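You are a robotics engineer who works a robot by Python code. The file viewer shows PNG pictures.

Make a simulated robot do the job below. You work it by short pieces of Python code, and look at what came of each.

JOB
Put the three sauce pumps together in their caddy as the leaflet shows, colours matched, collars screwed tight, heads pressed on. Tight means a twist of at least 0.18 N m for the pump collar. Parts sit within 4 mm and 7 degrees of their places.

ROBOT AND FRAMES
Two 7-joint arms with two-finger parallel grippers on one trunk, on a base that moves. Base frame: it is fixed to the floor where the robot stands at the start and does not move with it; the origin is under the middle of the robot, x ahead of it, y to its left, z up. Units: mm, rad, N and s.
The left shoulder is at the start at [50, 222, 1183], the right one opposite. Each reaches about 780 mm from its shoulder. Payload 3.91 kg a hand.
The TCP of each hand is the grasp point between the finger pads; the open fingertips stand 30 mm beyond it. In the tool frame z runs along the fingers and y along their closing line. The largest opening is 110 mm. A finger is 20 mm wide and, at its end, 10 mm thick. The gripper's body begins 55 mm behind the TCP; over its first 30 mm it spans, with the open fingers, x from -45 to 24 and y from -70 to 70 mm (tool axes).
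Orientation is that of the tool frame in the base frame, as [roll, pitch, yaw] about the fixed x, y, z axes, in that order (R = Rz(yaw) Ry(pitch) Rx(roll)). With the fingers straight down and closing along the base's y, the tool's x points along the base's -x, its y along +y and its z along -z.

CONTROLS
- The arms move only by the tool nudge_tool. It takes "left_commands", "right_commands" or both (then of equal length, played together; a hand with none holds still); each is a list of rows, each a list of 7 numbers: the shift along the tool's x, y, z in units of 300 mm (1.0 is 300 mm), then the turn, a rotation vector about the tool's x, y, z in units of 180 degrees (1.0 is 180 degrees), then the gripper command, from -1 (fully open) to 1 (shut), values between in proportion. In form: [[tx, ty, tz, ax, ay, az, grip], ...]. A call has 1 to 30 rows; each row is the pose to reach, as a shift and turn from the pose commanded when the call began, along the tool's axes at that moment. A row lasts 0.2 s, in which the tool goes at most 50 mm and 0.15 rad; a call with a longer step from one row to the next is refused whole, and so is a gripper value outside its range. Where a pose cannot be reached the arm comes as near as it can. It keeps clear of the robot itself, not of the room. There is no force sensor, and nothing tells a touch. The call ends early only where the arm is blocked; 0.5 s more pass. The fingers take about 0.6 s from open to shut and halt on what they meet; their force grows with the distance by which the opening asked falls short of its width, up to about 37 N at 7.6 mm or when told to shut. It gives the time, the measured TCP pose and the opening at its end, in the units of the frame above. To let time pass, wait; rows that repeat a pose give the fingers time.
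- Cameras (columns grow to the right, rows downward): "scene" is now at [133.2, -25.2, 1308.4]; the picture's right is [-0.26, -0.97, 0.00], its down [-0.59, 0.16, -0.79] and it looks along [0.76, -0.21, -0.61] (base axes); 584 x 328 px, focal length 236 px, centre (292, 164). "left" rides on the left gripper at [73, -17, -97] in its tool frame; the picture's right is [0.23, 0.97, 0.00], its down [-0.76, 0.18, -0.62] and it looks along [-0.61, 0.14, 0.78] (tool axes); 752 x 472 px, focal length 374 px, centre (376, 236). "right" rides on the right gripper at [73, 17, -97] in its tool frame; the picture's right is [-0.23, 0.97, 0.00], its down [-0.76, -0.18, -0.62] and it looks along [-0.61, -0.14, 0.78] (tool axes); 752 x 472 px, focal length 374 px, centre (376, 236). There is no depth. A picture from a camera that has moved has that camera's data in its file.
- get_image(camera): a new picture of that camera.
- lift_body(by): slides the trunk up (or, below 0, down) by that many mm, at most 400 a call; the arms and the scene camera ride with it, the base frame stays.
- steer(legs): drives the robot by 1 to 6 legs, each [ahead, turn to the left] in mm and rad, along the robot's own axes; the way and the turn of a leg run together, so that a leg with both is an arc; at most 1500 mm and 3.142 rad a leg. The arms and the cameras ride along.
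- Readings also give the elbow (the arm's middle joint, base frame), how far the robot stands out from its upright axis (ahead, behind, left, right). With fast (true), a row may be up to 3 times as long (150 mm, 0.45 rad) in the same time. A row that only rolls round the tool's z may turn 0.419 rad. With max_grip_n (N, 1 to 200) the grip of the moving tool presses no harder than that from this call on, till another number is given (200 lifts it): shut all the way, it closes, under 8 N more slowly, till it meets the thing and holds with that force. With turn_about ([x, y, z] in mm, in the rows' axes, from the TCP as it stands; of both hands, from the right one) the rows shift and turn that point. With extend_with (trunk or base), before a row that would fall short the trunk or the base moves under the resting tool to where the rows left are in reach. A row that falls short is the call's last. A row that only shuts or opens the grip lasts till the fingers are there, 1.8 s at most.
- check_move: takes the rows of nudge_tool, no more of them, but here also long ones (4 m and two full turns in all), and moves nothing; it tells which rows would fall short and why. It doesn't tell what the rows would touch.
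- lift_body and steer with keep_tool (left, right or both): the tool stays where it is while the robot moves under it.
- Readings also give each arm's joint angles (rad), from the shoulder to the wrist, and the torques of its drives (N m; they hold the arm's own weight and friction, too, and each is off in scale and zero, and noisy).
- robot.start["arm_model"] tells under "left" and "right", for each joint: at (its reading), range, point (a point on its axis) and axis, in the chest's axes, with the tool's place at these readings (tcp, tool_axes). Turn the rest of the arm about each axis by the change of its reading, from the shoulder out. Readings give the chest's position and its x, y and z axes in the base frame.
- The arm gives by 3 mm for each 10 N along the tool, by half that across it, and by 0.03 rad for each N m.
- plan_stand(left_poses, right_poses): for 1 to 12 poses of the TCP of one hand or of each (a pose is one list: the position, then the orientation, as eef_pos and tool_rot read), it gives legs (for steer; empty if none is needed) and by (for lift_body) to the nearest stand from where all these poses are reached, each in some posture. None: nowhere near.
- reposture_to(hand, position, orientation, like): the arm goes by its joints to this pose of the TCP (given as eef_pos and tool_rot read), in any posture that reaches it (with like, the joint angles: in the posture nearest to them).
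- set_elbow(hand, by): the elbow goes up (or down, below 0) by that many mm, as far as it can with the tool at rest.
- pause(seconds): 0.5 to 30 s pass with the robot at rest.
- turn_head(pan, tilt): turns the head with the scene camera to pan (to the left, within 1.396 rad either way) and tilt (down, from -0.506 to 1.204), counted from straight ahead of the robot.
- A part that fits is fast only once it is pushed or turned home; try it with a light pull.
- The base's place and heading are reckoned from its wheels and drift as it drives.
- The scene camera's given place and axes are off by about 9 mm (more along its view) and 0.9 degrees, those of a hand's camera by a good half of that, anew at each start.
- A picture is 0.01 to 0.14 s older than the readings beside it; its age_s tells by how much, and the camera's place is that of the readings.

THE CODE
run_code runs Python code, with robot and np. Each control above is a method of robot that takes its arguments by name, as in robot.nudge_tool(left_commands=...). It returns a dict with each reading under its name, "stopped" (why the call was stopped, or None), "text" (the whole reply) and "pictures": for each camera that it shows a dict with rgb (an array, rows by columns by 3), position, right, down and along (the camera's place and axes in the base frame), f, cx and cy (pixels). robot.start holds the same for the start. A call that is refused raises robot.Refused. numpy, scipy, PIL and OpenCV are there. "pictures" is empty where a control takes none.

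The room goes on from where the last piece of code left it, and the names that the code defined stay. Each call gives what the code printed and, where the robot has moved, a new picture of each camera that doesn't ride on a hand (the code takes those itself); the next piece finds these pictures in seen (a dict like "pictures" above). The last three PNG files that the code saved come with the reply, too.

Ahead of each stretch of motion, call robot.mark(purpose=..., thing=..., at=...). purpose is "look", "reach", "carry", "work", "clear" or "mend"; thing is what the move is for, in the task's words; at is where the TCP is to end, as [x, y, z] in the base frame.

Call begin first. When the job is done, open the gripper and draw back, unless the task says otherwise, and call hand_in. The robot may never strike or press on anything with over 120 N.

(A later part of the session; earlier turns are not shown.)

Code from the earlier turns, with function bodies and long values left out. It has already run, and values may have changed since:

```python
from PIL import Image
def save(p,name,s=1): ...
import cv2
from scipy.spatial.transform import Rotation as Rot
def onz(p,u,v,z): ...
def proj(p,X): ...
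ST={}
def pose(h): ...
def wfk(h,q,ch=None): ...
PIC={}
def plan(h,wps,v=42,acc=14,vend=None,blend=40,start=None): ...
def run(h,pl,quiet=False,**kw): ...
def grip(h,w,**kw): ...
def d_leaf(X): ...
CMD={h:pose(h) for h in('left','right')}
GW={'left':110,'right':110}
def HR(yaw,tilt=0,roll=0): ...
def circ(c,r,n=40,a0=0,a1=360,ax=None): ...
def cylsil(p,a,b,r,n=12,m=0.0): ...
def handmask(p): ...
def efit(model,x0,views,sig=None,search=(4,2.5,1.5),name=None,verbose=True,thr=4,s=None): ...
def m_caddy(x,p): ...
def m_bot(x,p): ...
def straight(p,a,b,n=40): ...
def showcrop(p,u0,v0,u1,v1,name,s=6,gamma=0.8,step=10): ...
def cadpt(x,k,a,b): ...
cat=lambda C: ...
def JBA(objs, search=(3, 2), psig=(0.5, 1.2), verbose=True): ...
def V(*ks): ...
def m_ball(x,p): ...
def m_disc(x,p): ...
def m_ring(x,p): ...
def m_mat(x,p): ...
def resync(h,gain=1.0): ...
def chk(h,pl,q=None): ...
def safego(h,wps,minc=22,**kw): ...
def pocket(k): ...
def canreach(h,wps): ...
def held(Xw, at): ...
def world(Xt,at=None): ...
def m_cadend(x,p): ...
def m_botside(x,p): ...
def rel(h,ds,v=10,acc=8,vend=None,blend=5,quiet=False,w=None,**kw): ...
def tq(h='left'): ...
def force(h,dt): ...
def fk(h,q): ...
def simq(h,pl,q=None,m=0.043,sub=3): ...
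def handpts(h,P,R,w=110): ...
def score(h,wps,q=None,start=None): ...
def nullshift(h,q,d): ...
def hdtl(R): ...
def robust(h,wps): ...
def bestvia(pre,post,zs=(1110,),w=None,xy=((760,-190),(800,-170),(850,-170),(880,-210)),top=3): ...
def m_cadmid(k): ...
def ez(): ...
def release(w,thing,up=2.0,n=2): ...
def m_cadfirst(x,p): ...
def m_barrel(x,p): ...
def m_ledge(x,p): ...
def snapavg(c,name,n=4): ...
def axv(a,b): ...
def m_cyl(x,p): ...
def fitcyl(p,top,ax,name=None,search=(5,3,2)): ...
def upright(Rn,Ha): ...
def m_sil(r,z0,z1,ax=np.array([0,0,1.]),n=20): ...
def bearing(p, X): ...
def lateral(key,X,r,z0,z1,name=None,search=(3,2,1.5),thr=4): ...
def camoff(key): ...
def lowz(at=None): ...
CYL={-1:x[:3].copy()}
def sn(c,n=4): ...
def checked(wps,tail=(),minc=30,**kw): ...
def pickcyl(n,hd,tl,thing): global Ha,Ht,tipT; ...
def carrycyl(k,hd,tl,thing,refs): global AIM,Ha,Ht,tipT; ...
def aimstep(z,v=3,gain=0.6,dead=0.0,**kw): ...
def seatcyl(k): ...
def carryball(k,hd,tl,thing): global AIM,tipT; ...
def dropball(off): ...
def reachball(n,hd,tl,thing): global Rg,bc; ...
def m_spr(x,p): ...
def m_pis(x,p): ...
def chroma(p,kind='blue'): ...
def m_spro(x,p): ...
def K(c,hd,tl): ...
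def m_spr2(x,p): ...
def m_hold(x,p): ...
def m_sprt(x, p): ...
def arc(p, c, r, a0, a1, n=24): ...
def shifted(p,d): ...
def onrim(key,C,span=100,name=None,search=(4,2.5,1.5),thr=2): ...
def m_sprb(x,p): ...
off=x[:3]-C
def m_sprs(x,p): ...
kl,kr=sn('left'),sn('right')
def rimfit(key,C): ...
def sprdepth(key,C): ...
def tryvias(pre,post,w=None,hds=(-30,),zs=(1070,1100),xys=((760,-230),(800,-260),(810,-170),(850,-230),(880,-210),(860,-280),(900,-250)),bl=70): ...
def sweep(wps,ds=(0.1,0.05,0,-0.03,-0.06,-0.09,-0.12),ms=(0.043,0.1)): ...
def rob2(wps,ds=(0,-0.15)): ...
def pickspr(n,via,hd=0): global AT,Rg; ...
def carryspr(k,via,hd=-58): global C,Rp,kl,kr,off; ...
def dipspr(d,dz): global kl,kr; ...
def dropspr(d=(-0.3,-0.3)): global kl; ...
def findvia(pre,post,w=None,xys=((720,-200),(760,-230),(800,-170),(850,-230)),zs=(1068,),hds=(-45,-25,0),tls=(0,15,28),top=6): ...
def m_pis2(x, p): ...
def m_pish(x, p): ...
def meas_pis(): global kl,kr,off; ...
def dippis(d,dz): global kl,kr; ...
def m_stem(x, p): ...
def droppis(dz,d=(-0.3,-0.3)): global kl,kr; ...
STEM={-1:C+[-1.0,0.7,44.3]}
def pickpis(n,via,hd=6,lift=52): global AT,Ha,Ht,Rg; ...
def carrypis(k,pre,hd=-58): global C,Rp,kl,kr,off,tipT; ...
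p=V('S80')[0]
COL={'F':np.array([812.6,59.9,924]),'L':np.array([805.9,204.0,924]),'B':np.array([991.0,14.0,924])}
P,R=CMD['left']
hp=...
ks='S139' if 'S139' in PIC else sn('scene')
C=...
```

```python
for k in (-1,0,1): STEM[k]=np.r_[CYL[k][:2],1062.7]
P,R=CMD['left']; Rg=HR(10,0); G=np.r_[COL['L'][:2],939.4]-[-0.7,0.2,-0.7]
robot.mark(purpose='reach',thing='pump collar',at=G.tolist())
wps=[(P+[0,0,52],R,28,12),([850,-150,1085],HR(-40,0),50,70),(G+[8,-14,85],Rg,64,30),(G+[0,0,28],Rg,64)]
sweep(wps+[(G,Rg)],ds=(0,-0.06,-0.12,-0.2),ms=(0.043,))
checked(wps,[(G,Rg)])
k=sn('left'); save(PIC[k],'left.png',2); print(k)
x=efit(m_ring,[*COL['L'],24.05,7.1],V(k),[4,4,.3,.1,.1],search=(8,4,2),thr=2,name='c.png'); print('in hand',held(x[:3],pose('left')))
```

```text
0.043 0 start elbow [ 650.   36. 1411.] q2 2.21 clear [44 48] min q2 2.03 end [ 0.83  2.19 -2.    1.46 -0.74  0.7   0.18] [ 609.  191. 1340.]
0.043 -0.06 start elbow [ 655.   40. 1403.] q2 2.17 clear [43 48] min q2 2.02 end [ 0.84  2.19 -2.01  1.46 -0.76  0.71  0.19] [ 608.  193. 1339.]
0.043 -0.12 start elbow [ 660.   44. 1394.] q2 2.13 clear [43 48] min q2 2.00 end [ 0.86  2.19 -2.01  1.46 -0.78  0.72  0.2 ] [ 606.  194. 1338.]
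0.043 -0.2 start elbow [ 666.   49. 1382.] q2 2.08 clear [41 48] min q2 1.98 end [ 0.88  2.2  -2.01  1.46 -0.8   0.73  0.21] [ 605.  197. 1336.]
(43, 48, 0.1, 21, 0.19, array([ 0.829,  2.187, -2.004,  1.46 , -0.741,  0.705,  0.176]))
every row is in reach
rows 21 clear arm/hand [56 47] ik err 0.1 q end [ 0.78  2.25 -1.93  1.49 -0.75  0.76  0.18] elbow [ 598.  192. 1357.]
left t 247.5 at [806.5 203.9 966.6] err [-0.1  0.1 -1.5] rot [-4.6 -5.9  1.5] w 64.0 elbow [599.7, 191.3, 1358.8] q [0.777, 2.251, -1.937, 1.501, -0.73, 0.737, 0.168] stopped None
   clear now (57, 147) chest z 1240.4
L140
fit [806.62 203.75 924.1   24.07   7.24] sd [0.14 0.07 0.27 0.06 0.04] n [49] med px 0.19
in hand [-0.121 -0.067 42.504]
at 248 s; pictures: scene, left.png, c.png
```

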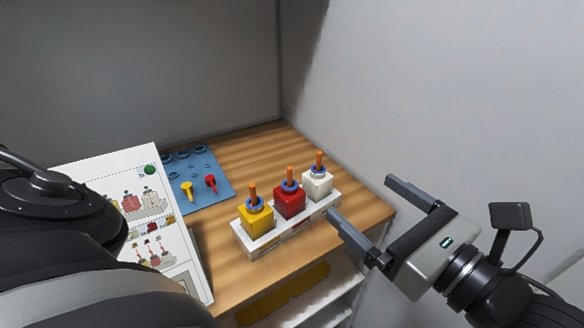

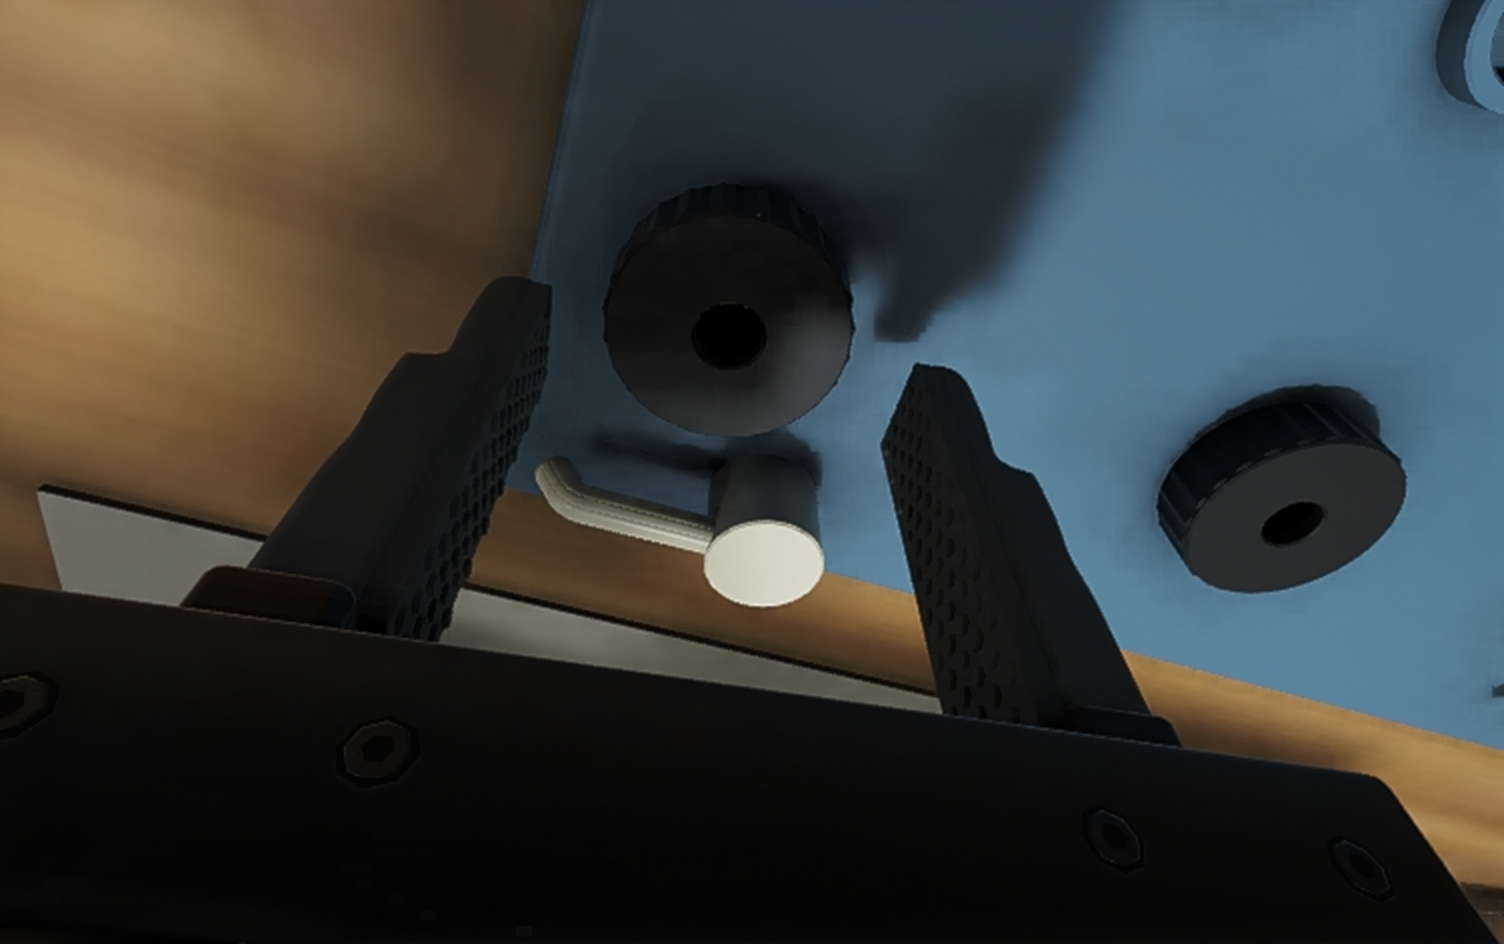

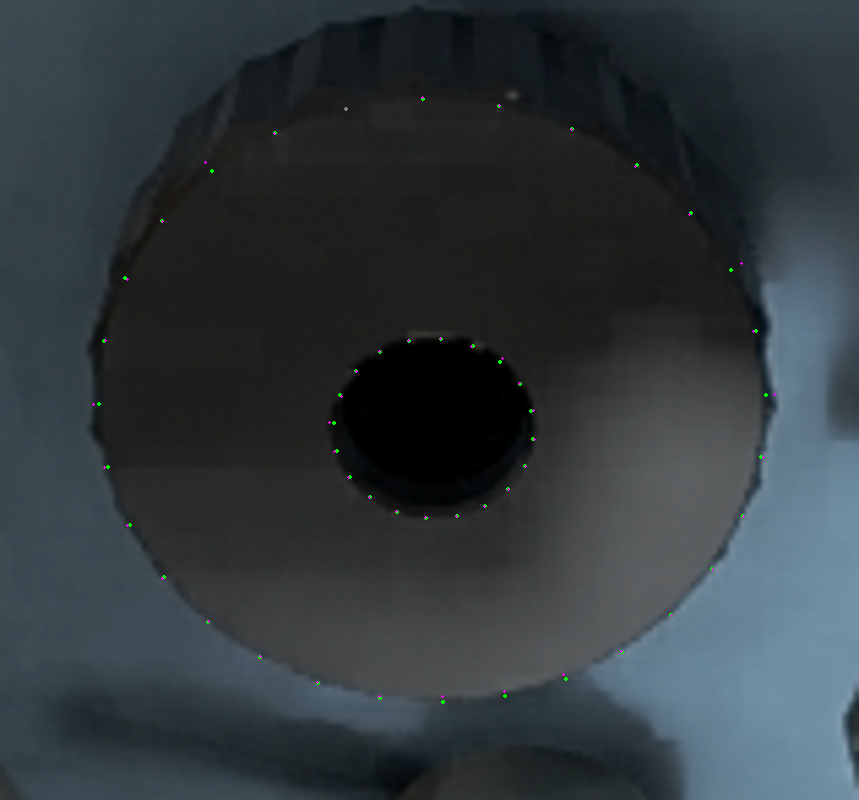

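```python
def m_col(x,p):
    ax=axv(x[3],x[4]); return [circ(x[:3],24.05,48,ax=ax),circ(x[:3],7.2,20,ax=ax)]
def fitcol(key,X,ax=(0,0,1),sig=(3,3,2,30,30),name=None,search=(5,3,2)):
    ax=np.array(ax,float); x=efit(m_col,[*X,ax[0]/ax[2]*1000,ax[1]/ax[2]*1000],V(key),list(sig),search=search,thr=1.5,name=name); return x[:3],axv(x[3],x[4])
P,R=CMD['left']; G=P+[0,0,-27.3]
safego('left',[(G+[0,0,10],Rg,62),(G,Rg,60)],v=14,acc=10,vend=4,blend=6)
k=sn('left'); c,ax=fitcol(k,x[:3],sig=(3,3,1,2,2)); h=held(c,pose('left')); print('in hand',h,'finger',lowz()); assert abs(h[0])<2 and abs(h[1])<2
grip('left',0,max_grip_n=16); k=sn('left'); AT=pose('left'); save(PIC[k],'left.png',1.5); print(k)
c,ax=fitcol(k,c,sig=(3,3,1,10,10),name='c.png'); Ht=held(c,AT); Ha=AT[1].T@ax; print(Ht,Ha)
P,R=CMD['left']
for k,hd in ((1,10),(1,-10),(1,-40),(0,20),(0,-10)):
  for v,h in (([830,-120,1115],0),([800,-180,1115],0),([800,-180,1115],-25)):
    T=CYL[k]+[0,0,85]
    wps=[(P+[0,0,42],R,None,18),(v,HR(h,0),None,70),(T+[3,2,18],HR(hd),None,14),(T,HR(hd)),(T-[0,0,68],HR(hd))]
    print(k,hd,h,v,robust('left',wps))
```

```text
rows 4 clear arm/hand [ 46 148] ik err 0.1 q end [ 0.81  2.19 -2.    1.47 -0.73  0.69  0.17] elbow [ 611.  189. 1343.]
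left t 248.6 at [805.8 203.1 938.8] err [-0.8 -0.7 -2. ] rot [-6.6 -6.2 -0.6] w 59.5 elbow [609.6, 191.1, 1343.3] q [0.82, 2.192, -2.011, 1.471, -0.717, 0.686, 0.157] stopped None
   clear now (45, 159) chest z 1240.4
fit [806.23 203.09 922.93  -1.43  -0.14] sd [0.09 0.05 0.16 1.91 1.86] n [68] med px 0.36
in hand [ 0.344 -0.04  15.877] finger 908.6170751648198
left t 249.6 at [805.9 202.9 938.7] err [-0.7 -0.9 -2.1] rot [-5.  -3.9  1.5] w 48.2 elbow [612.3, 188.6, 1341.9] q [0.815, 2.187, -2.007, 1.468, -0.717, 0.691, 0.159] stopped None
L142
fit [806.14 202.62 923.02   0.31  -3.53] sd [0.16 0.07 0.28 5.84 4.34] n [55] med px 0.24
[ 0.139  0.227 15.683] [ 0.003  0.009 -1.   ]
1 10 0 [830, -120, 1115] (46, 25, 0.1, 21, 0.2, array([-0.319,  2.523, -0.247,  2.308, -1.026,  0.565,  1.882]))
1 10 0 [800, -180, 1115] (47, 53, 0.1, 21, 0.2, array([-0.319,  2.523, -0.247,  2.308, -1.026,  0.565,  1.882]))
1 10 -25 [800, -180, 1115] (47, 49, 0.1, 21, 0.28, array([-0.319,  2.523, -0.247,  2.308, -1.026,  0.565,  1.882]))
1 -10 0 [830, -120, 1115] (46, 26, 0.1, 21, 0.15, array([-0.319,  2.523, -0.246,  2.308, -1.026,  0.565,  1.533]))
1 -10 0 [800, -180, 1115] (47, 48, 0.1, 21, 0.16, array([-0.319,  2.523, -0.246,  2.308, -1.026,  0.565,  1.533]))
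1 -10 -25 [800, -180, 1115] (47, 42, 0.1, 21, 0.17, array([-0.319,  2.523, -0.246,  2.308, -1.026,  0.565,  1.533]))
1 -40 0 [830, -120, 1115] (46, 24, 0.1, 21, 0.15, array([-0.298,  2.454, -0.225,  2.309, -1.107,  0.629,  1.073]))
1 -40 0 [800, -180, 1115] (46, 40, 0.1, 22, 0.16, array([-0.296,  2.449, -0.223,  2.309, -1.113,  0.634,  1.077]))
1 -40 -25 [800, -180, 1115] (47, 43, 0.1, 21, 0.17, array([-0.284,  2.407, -0.211,  2.309, -1.155,  0.673,  1.107]))
0 20 0 [830, -120, 1115] (47, 61, 0.1, 21, 0.21, array([-0.573,  2.523,  0.047,  2.005, -0.904,  0.71 ,  2.027]))
0 20 0 [800, -180, 1115] (47, 81, 0.1, 21, 0.23, array([-0.573,  2.523,  0.047,  2.005, -0.904,  0.71 ,  2.027]))
0 20 -25 [800, -180, 1115] (47, 83, 0.1, 22, 0.26, array([-0.573,  2.523,  0.047,  2.005, -0.904,  0.71 ,  2.027]))
0 -10 0 [830, -120, 1115] (47, 65, 0.1, 21, 0.16, array([-0.573,  2.523,  0.047,  2.005, -0.904,  0.71 ,  1.503]))
0 -10 0 [800, -180, 1115] (47, 82, 0.1, 21, 0.16, array([-0.573,  2.523,  0.047,  2.005, -0.904,  0.71 ,  1.503]))
0 -10 -25 [800, -180, 1115] (47, 86, 0.1, 21, 0.18, array([-0.573,  2.523,  0.047,  2.005, -0.904,  0.71 ,  1.503]))
at 250 s; pictures: scene, left.png, c.png
```

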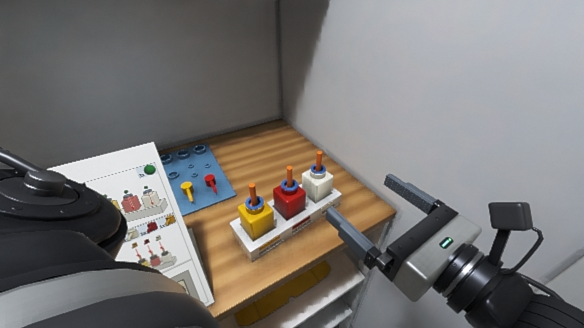

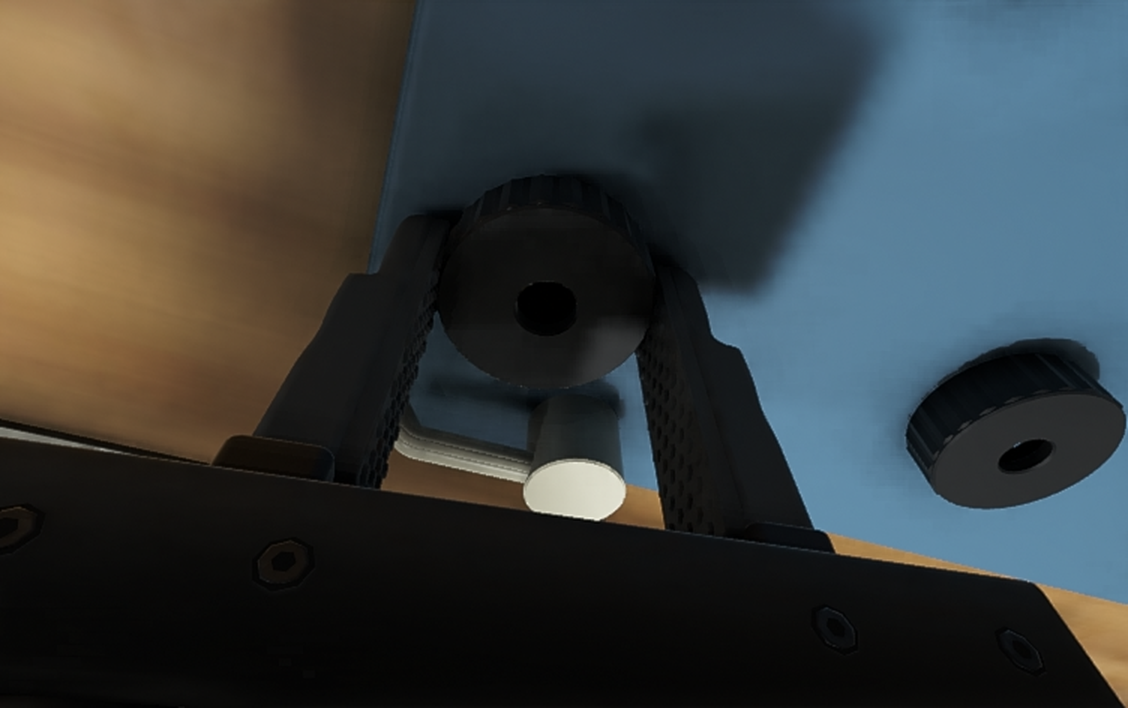

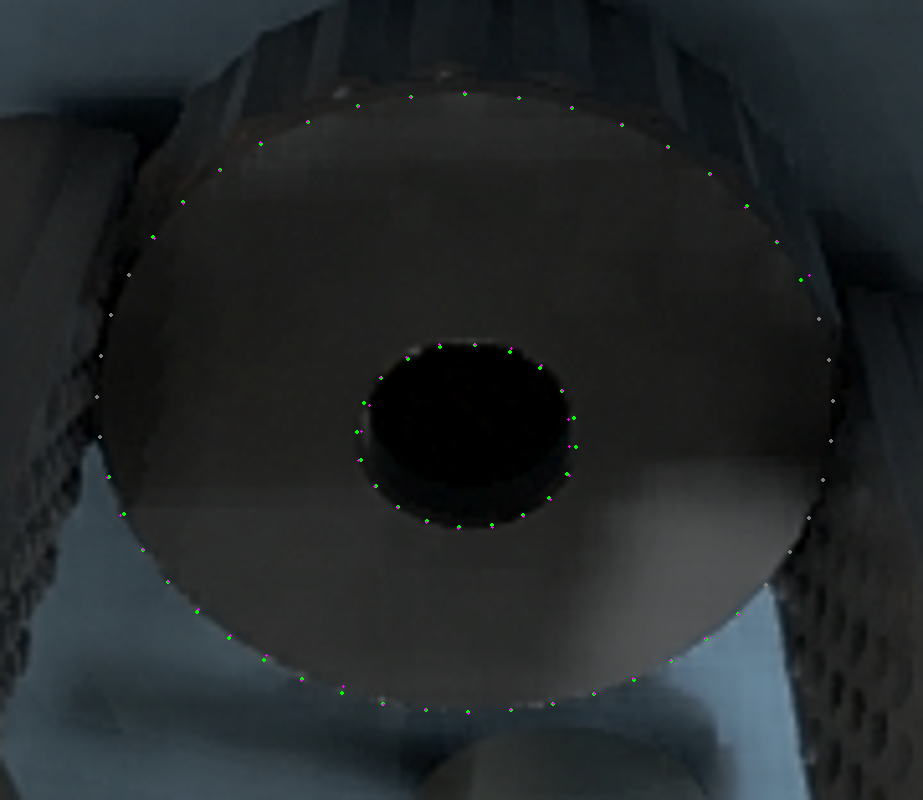

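```python
def carrycol(k,pre,Rp):
    global C,kl,kr,ks
    C=np.r_[CYL[k][:2],1016.3]; T=STEM[k]+[0,0,7.5]-Rp@Ht-[0.3,-0.4,-0.9]
    robot.mark(purpose='carry',thing='pump collar',at=(T-[0,0,45]).tolist())
    checked(pre+[(T+[2,1,32],Rp,None,12),(T,Rp)],[(T-[0,0,52],Rp)],v=38,acc=10,vend=3)
    kl,kr,ks=sn('left'),sn('right'),sn('scene'); print(kl,kr,ks)
    showcrop(PIC[kl],280,90,450,270,'c.png',s=6,gamma=0.6); save(PIC[kr],'right.png',2)
P,R=CMD['left']
carrycol(1,[(P+[0,0,42],R,None,18),([800,-180,1118],HR(0,0),None,70)],HR(10))
```

```text
(47, 53, 0.1, 21, 0.2, array([-0.314,  2.523, -0.248,  2.311, -1.026,  0.567,  1.883]))
every row is in reach
rows 23 clear arm/hand [49 53] ik err 0.1 q end [-0.11  2.52 -0.24  2.3  -0.88  0.76  1.77] elbow [ 594.    7. 1476.]
left t 254.5 at [ 603.9 -201.9 1084.7] err [ 0.1 -1.  -2.1] rot [-0.2 -2.1  2.5] w 48.2 elbow [639.4, 43.3, 1427.5] q [-0.044, 2.255, -0.166, 2.304, -1.134, 0.99, 1.97] stopped None
   clear now (94, 63) chest z 1241.4
L143 R144 S145
at 255 s; pictures: scene, c.png, right.png
```

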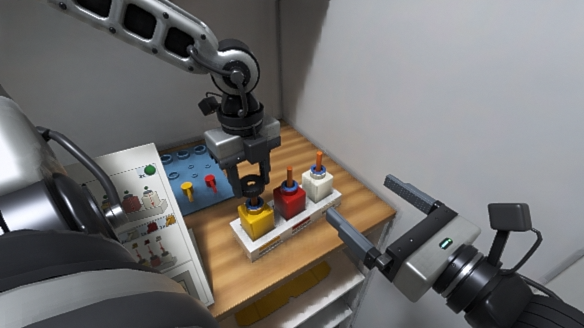

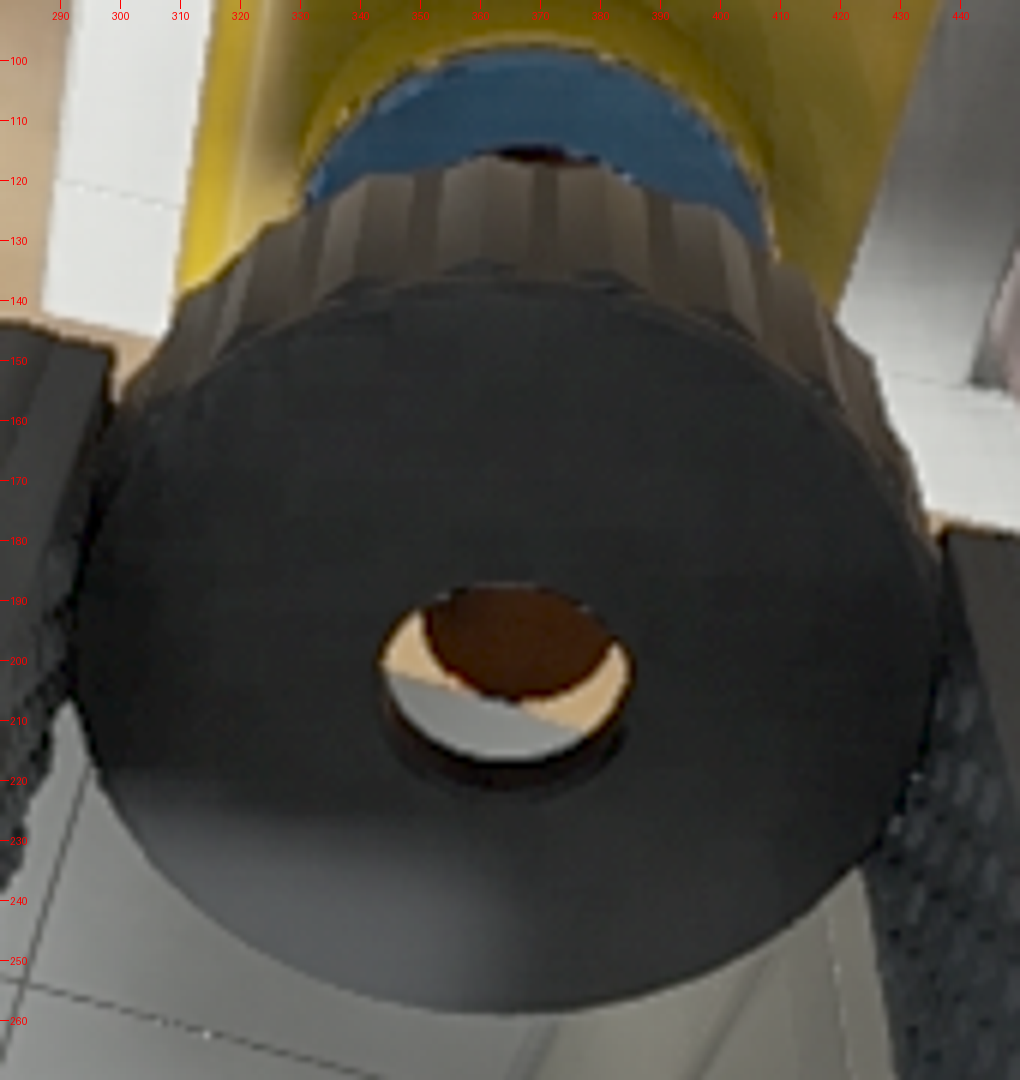

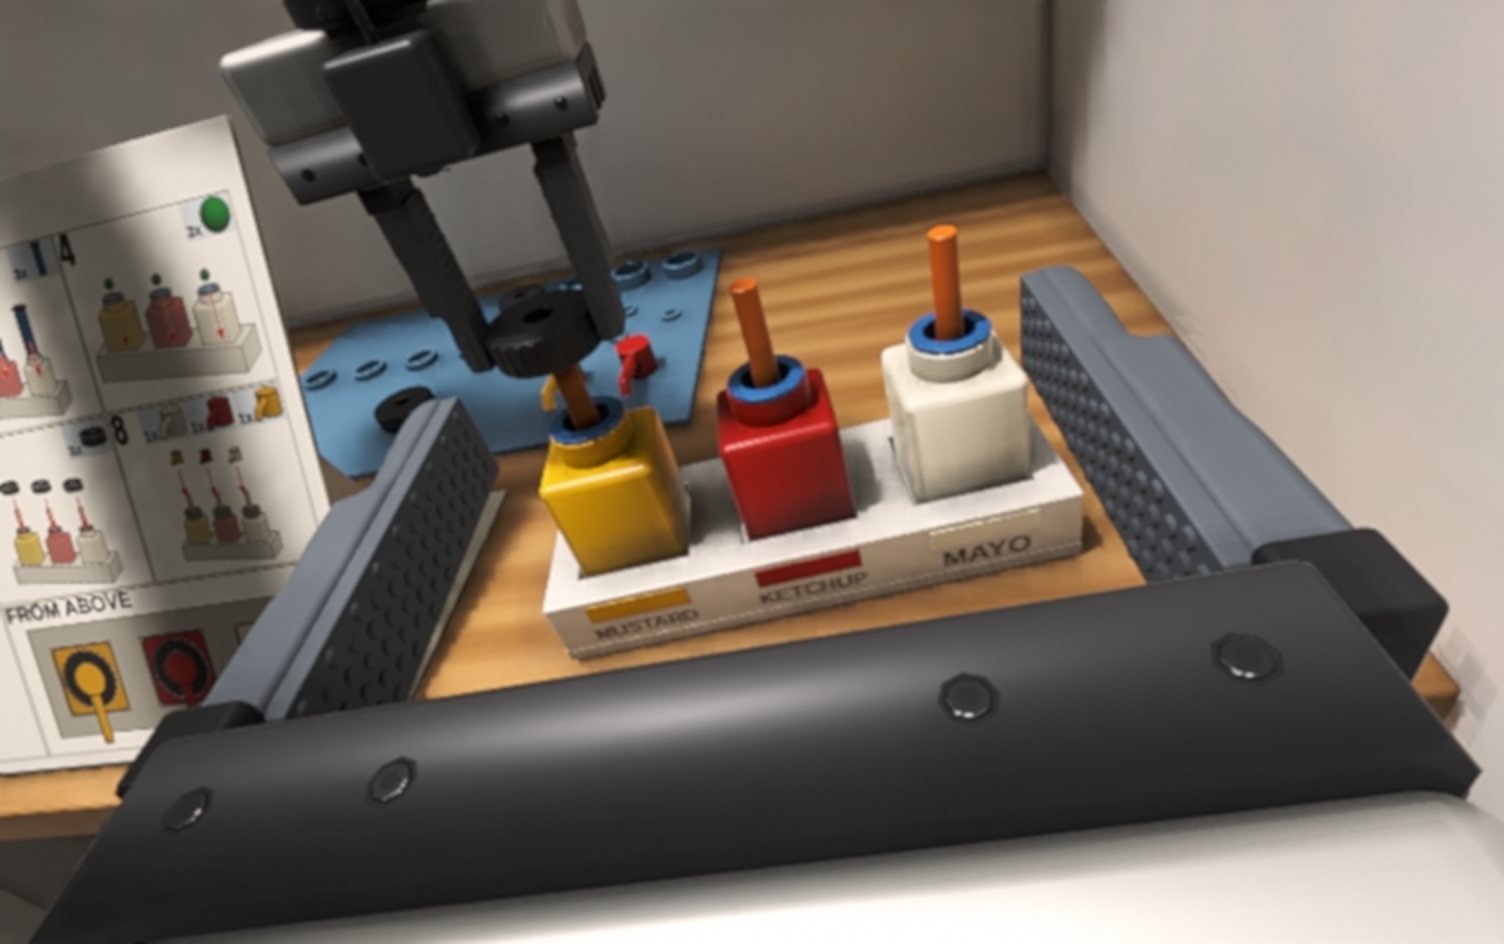

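```python
def m_pump(x,p):  # rim centre
    c=np.array(x[:3]); return [arc(p,c+[0,0,45.6],6.0,115,245,20),arc(p,c,18.25,-60,60,24)]
def meas_col():
    global off,Ht,Ha
    AT=pose('left'); c,ax=fitcol(kl,world(Ht),AT[1]@Ha,sig=(2,2,.5,10,10)); Ht=held(c,AT); Ha=AT[1].T@ax; print('in hand',Ht,Ha)
    x=efit(m_pump,C,V(kl),[3,3,1.5],search=(5,3,2),thr=3,name='a.png'); off=c-(x+[0,0,46.4]); print('hole - stem top',off,'(nominal',c-C-[0,0,46.4],')')
    n,d,r=lateral(kr,C,6.0,1024,1044); print('right: stem',d,r,n)
    y=efit(lambda x,p:[circ([*(c[:2]+n*x[0]),x[1]],24.05,40)]+cylsil(p,[*(c[:2]+n*x[0]),x[1]-2],[*(c[:2]+n*x[0]),x[1]-14],24.4,8),[0,c[2]],V(kr),[3,3],search=(4,2.5,1.5),thr=2,name='b.png'); print('right: collar-stem lateral',(c-C)[:2]@n+y[0]-d,'left cam says',off[:2]@n)
meas_col()
```

```text
fit [ 604.34 -202.04 1069.25   -4.77  -17.27] sd [0.18 0.08 0.28 5.16 4.9 ] n [51] med px 0.24
in hand [ 0.375  0.21  15.451] [-0.006  0.017 -1.   ]
fit [ 605.5  -202.32 1016.44] sd [0.1  0.07 0.21] n [44] med px 0.26
hole - stem top [-1.162  0.276  6.407] (nominal [ 0.08  -0.557  6.549] )
right: stem -0.1732902590117918 5.489914549153159 [-0.472  0.882]
fit [   1.41 1070.06] sd [0.12 0.11] n [40] med px 0.3
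right: collar-stem lateral 1.0507849305262447 left cam says 0.7910472101393898
at 255 s; pictures: a.png, b.png
```

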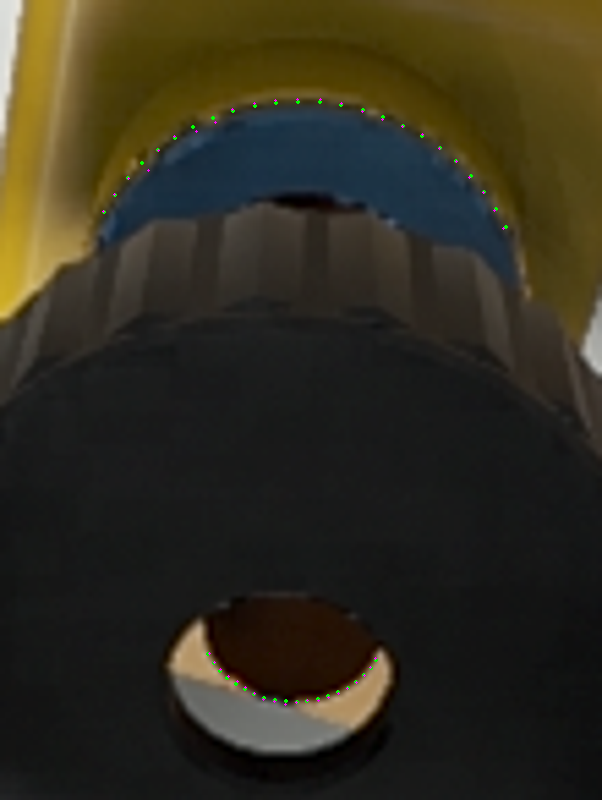

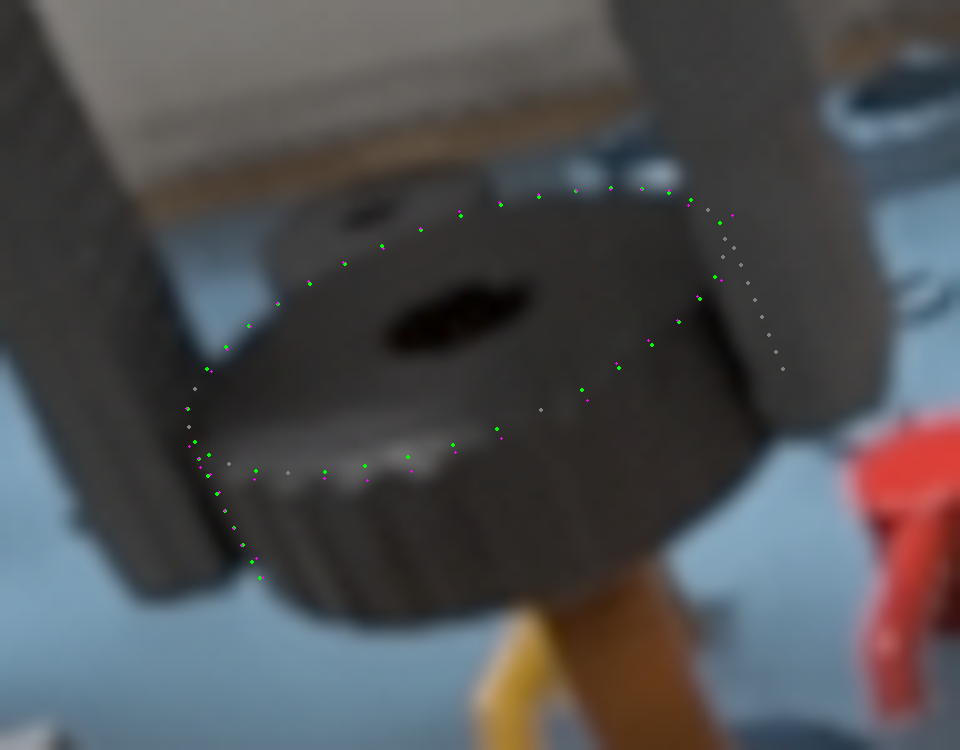

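```python
P,R=CMD['left']; d=np.array([1.1,-0.45,0])
rows=[(P+d+[0,0,-z],R,None) for z in (1.5,4,7,10.5,15,21,27,30,31.5)]
print(GW['left'], plan('left',[(P+[0,0,-5],R)])[0][2])
rows=[(a,b,GW['left']) for a,b,c in rows]
run('left',rows)
kl,kr=sn('left'),sn('right'); print(kl,kr); showcrop(PIC[kl],280,90,450,330,'c.png',s=4,gamma=0.6); save(PIC[kr],'right.png',2)
AT=pose('left'); c,ax=fitcol(kl,world(Ht),AT[1]@Ha,sig=(2,2,.5,10,10)); print('in hand',held(c,AT),AT[1].T@ax,'collar - rim',c-C)
```

```text
0.0 0.0
left t 256.8 at [ 604.6 -202.9 1053.2] err [-0.3 -1.6 -2.1] rot [-1.2 -2.2  3.5] w 48.2 elbow [650.0, 24.7, 1417.2] q [-0.155, 2.236, -0.169, 2.306, -1.234, 0.901, 2.028] stopped None
L146 R147
fit [ 605.89 -202.66 1038.49    2.15   -7.98] sd [0.15 0.07 0.26 5.58 4.33] n [47] med px 0.25
in hand [ 1.279 -0.03  14.708] [ 0.003  0.01  -1.   ] collar - rim [ 1.628 -1.175 22.195]
at 257 s; pictures: scene, c.png, right.png
```

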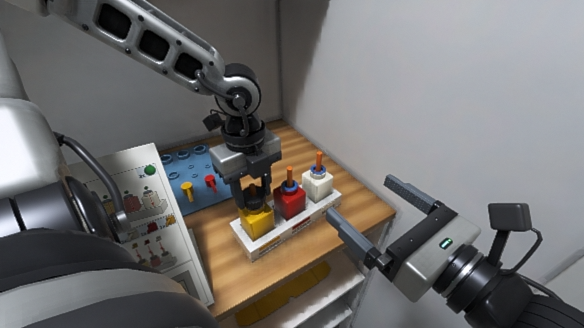

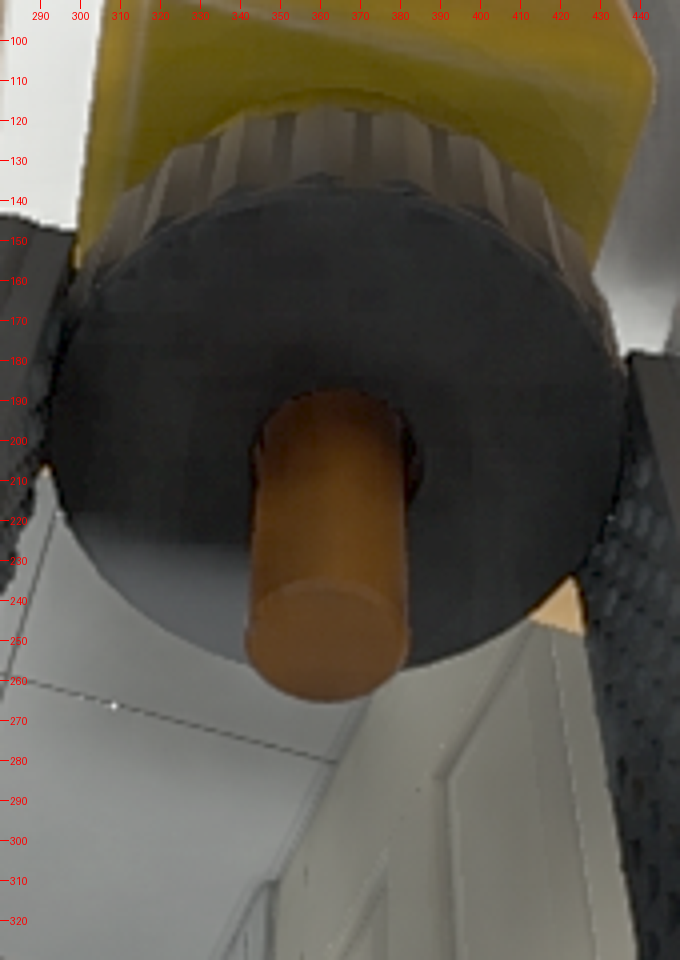

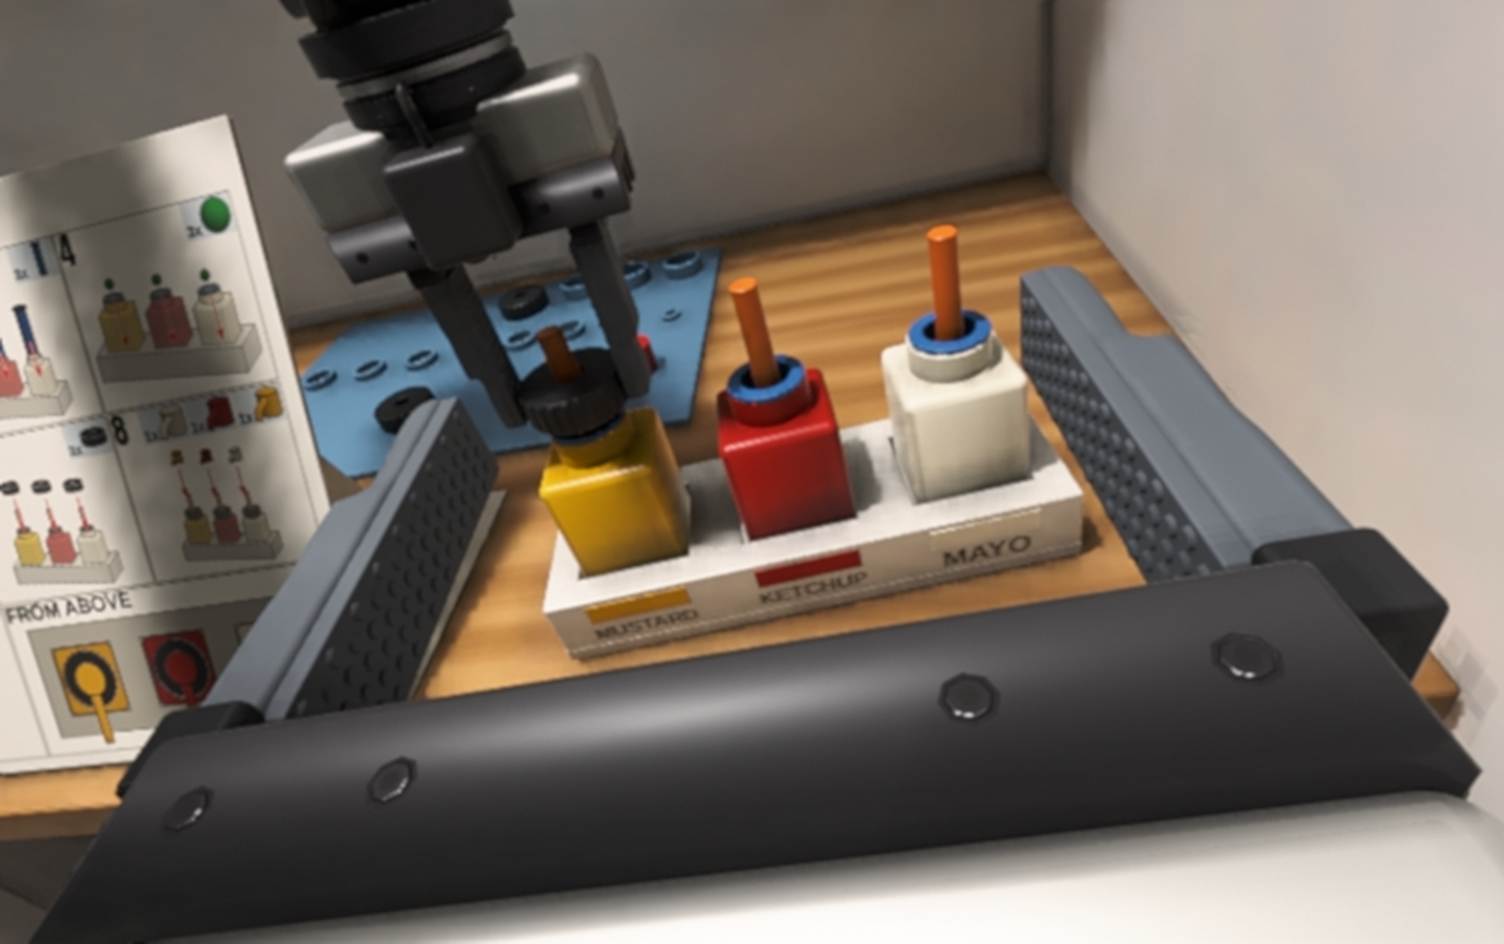

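```python
def m_stem2(x,p):
    top=np.array(x[:3]); return [circ(top-[0,0,0.9],6.0,24)]+cylsil(p,top-[0,0,3],top-[0,0,x[3]],6.0,12)
c=world(Ht)
s=efit(m_stem2,[*STEM[1],20],V(kl),[3,3,1.0,.01],search=(5,3,2),thr=2,name='a.png'); print('collar - stem top',c-s[:3])
n=bearing(V(kr)[0],C)
def m_side(x,p,z0,z1): cc=C[:2]+n*x[0]; return cylsil(p,[*cc,z0],[*cc,z1],x[1],14)
a=efit(lambda x,p:m_side(x,p,1045,1059),[0,5.8],V(kr),[3,.5],search=(3,2,1.5),thr=2)
y=efit(lambda x,p:[arc(p,[*(C[:2]+n*x[0]),x[1]],24.05,-180,180,40),arc(p,[*(C[:2]+n*x[0]),x[1]-17],24.3,-70,70,24)],[0,c[2]],V(kr),[3,3],search=(4,2.5,1.5),thr=2,name='b.png')
print('right: collar-stem',y[0]-a[0],'left says',(c-s[:3])[:2]@n)
print('torques',tq())
```

```text
fit [ 604.55 -202.94 1061.11   20.  ] sd [0.24 0.09 0.31 0.01] n [47] med px 0.19
collar - stem top [  0.496  -0.121 -23.357]
fit [-0.59  5.55] sd [0.08 0.08] n [28] med px 0.14
fit [   1.22 1039.1 ] sd [0.15 0.1 ] n [58] med px 0.49
right: collar-stem 1.8128735317068396 left says -0.3402348173825083
torques [ 5.66  7.5   3.31 -1.41 -0.04  0.06 -0.01]
at 257 s; pictures: a.png, b.png
```

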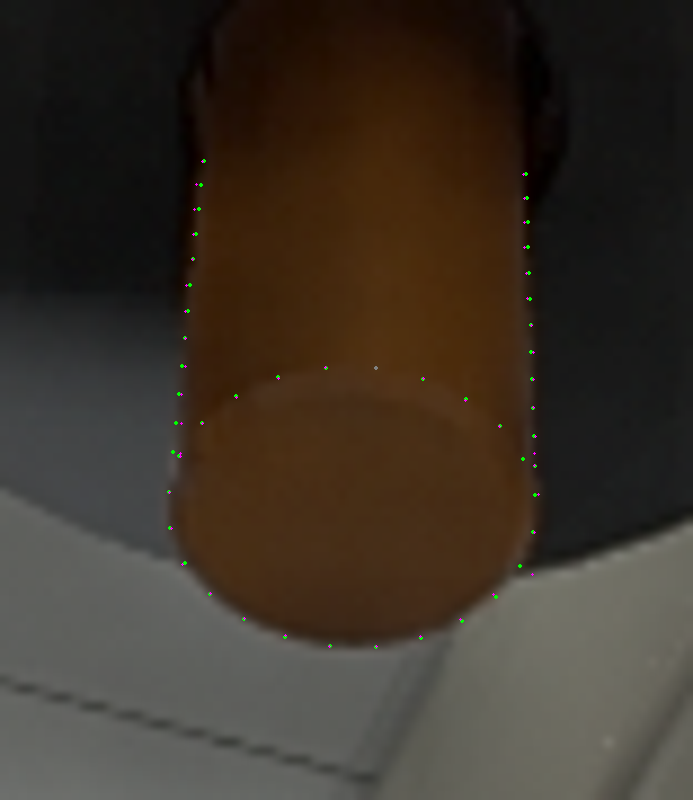

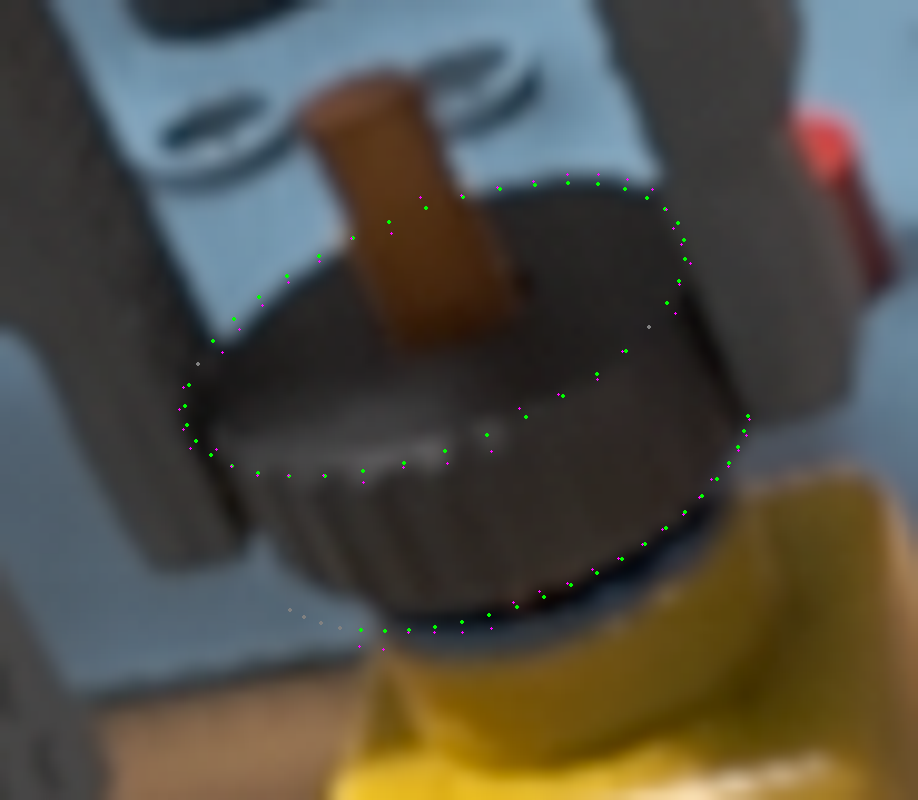

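```python
CL_=[]
def colstate(name=None,stem=True):
    global kl,kr
    kl,kr=sn('left'),sn('right'); AT=pose('left'); c=world(Ht)
    s=efit(m_stem2,[*c[:2],1061.5,max(12,1061.5-c[2]-4)],V(kl),[1,1,1.5,.01],search=(7,3,2),thr=2,verbose=False)
    # the stem's top in the tool, and the collar's far edge in the picture
    hs=held(s[:3],AT); e=AT[0]-CMD['left'][0]; rz=Rot.from_matrix(CMD['left'][1].T@AT[1]).as_rotvec()[2]*1000
    print(kl,kr,'cmd z %.1f'%CMD['left'][0][2],'err',e.round(1),'roll err %.0f'%rz,'stem top in tool',hs.round(2),'tq',tq())
    CL_.append((kl,kr,CMD['left'],AT,hs,tq()))
    ims=[cv2.resize((255*(PIC[kl]['rgb'][100:340,280:450]/255.)**0.6).astype(np.uint8),None,fx=3.5,fy=3.5,interpolation=cv2.INTER_CUBIC)]
    u,v=proj(V(kr)[0],C).astype(int); ims.append(cv2.resize((255*(PIC[kr]['rgb'][v-70:v+50,u-55:u+55]/255.)**0.7).astype(np.uint8),None,fx=7,fy=7,interpolation=cv2.INTER_CUBIC))
    Image.fromarray(np.hstack(ims)).save(name or 'c.png'); return hs
h0=colstate('a.png')
rel('left',[[0,0.35,-3],[0,0.35,-11]],v=3,acc=3,vend=2,blend=1)
h1=colstate('b.png')
```

```text
L148 R149 cmd z 1055.3 err [-0.3 -1.6 -2.1] roll err -3 stem top in tool [-0.17  0.07 -7.75] tq [ 5.66  7.5   3.31 -1.41 -0.04  0.06 -0.01]
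left t 257.9 at [ 605.7 -201.6 1045. ] err [ 0.8 -0.6  0.7] rot [-1.6 -0.3  3.5] w 48.2 elbow [652.1, 19.7, 1413.4] q [-0.195, 2.231, -0.169, 2.306, -1.269, 0.873, 2.049] stopped None
L150 R151 cmd z 1044.3 err [ 0.8 -0.6  0.7] roll err -3 stem top in tool [  0.95   0.61 -17.51] tq [ 5.86  7.7   3.41 -1.38 -0.18 -0.05  0.07]
at 258 s; pictures: scene, a.png, b.png
```

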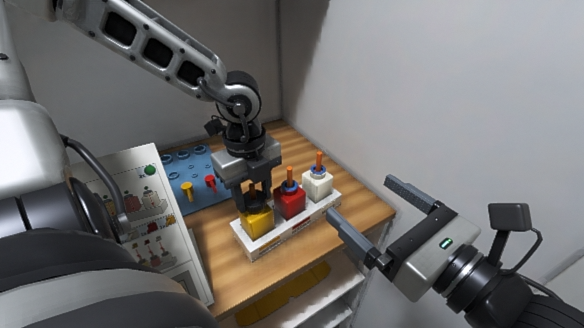

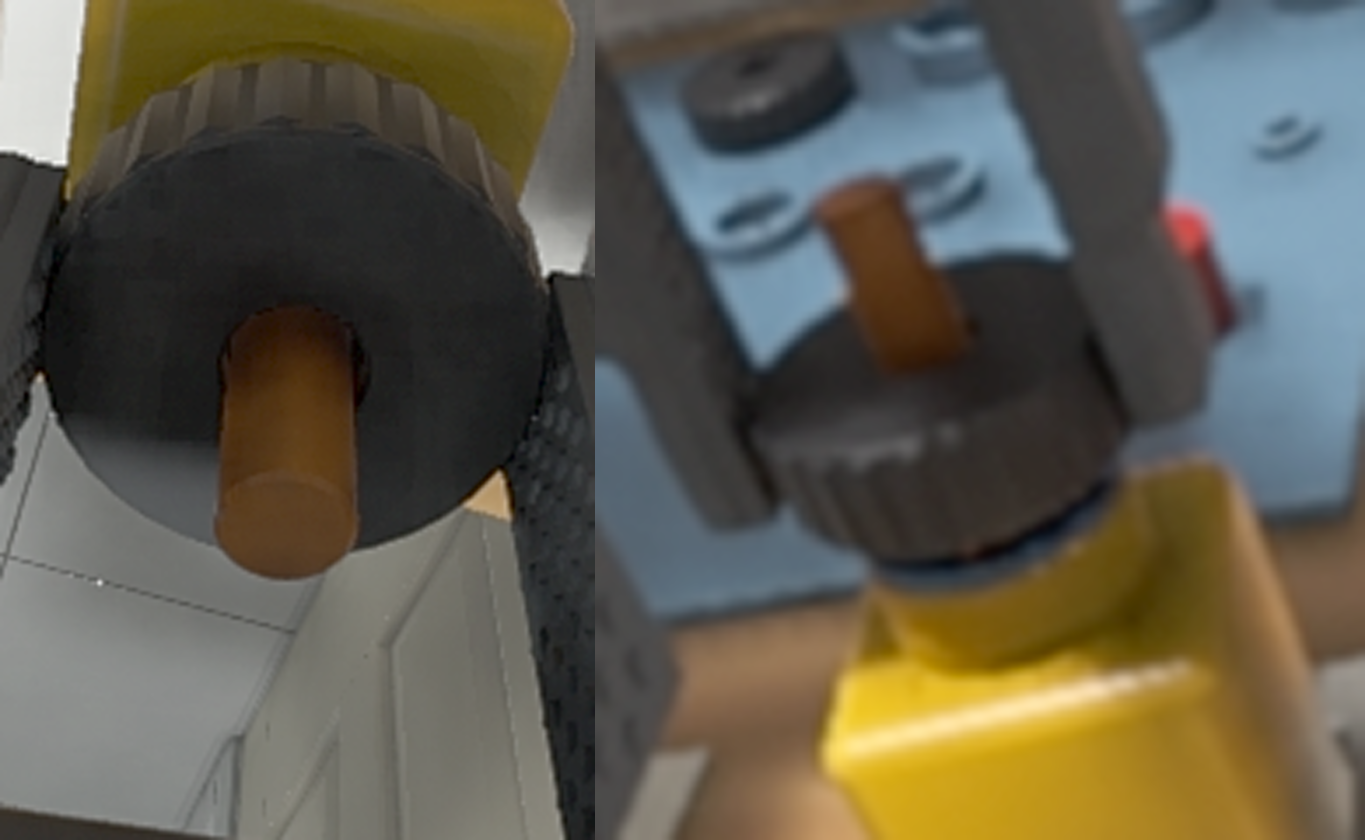

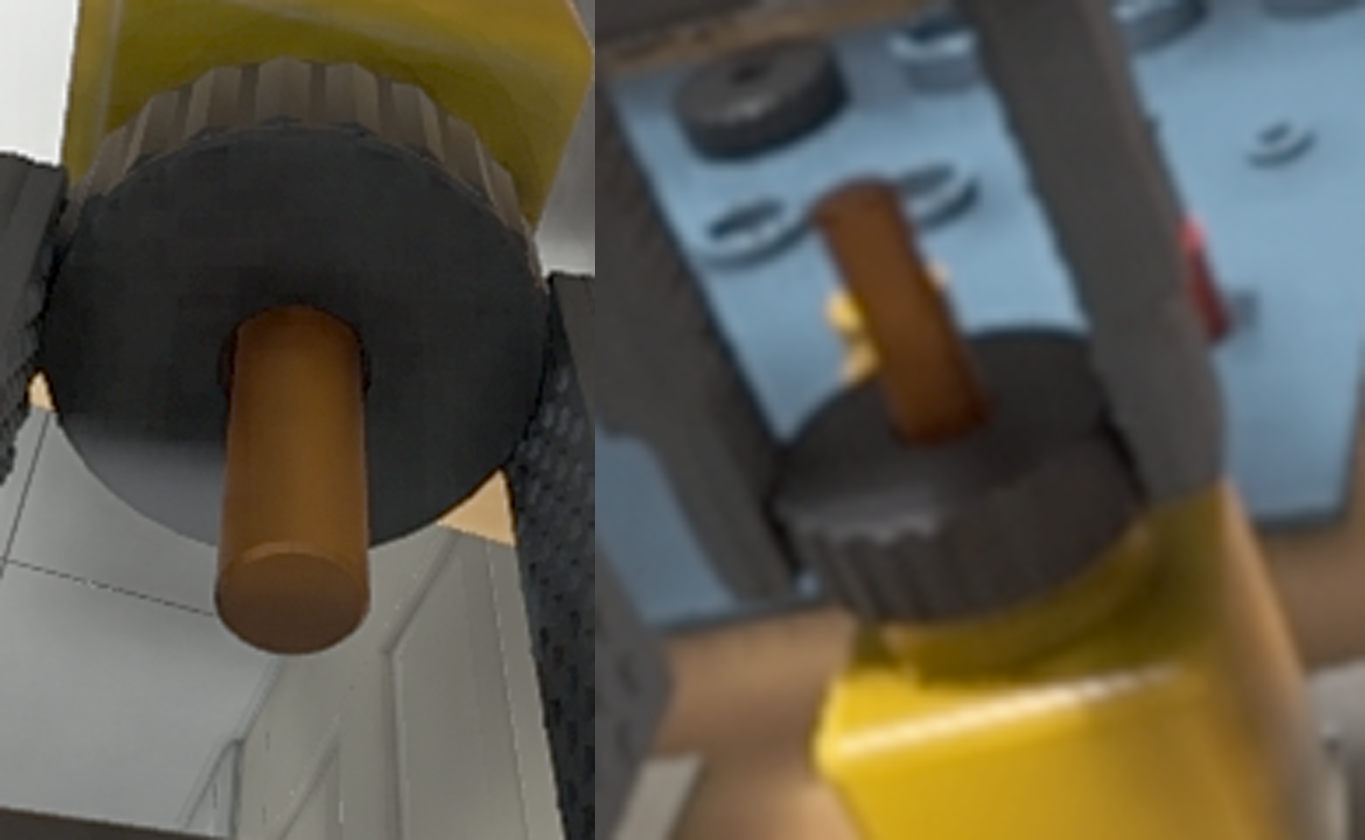

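```python
t0=tq()
rel('left',[[0,0,-4.5]],v=2,acc=2,vend=1.5,blend=1)
h2=colstate('b.png'); print('force',force('left',tq()-t0).round(1))
```

```text
left t 258.6 at [ 603.8 -202.  1043.3] err [-1.1 -1.   3.5] rot [-0.3 -7.2  4.5] w 48.2 elbow [654.2, 19.7, 1417.0] q [-0.206, 2.232, -0.162, 2.306, -1.274, 0.871, 2.056] stopped None
L152 R153 cmd z 1039.8 err [-1.1 -1.   3.5] roll err -4 stem top in tool [  0.9    0.57 -17.54] tq [ 2.27  5.8   2.42 -1.65 -0.45 -0.58  0.03]
force [ 0.4 12.4 17.6 -1.7  0.1  0.1]
at 259 s; pictures: scene, b.png
```

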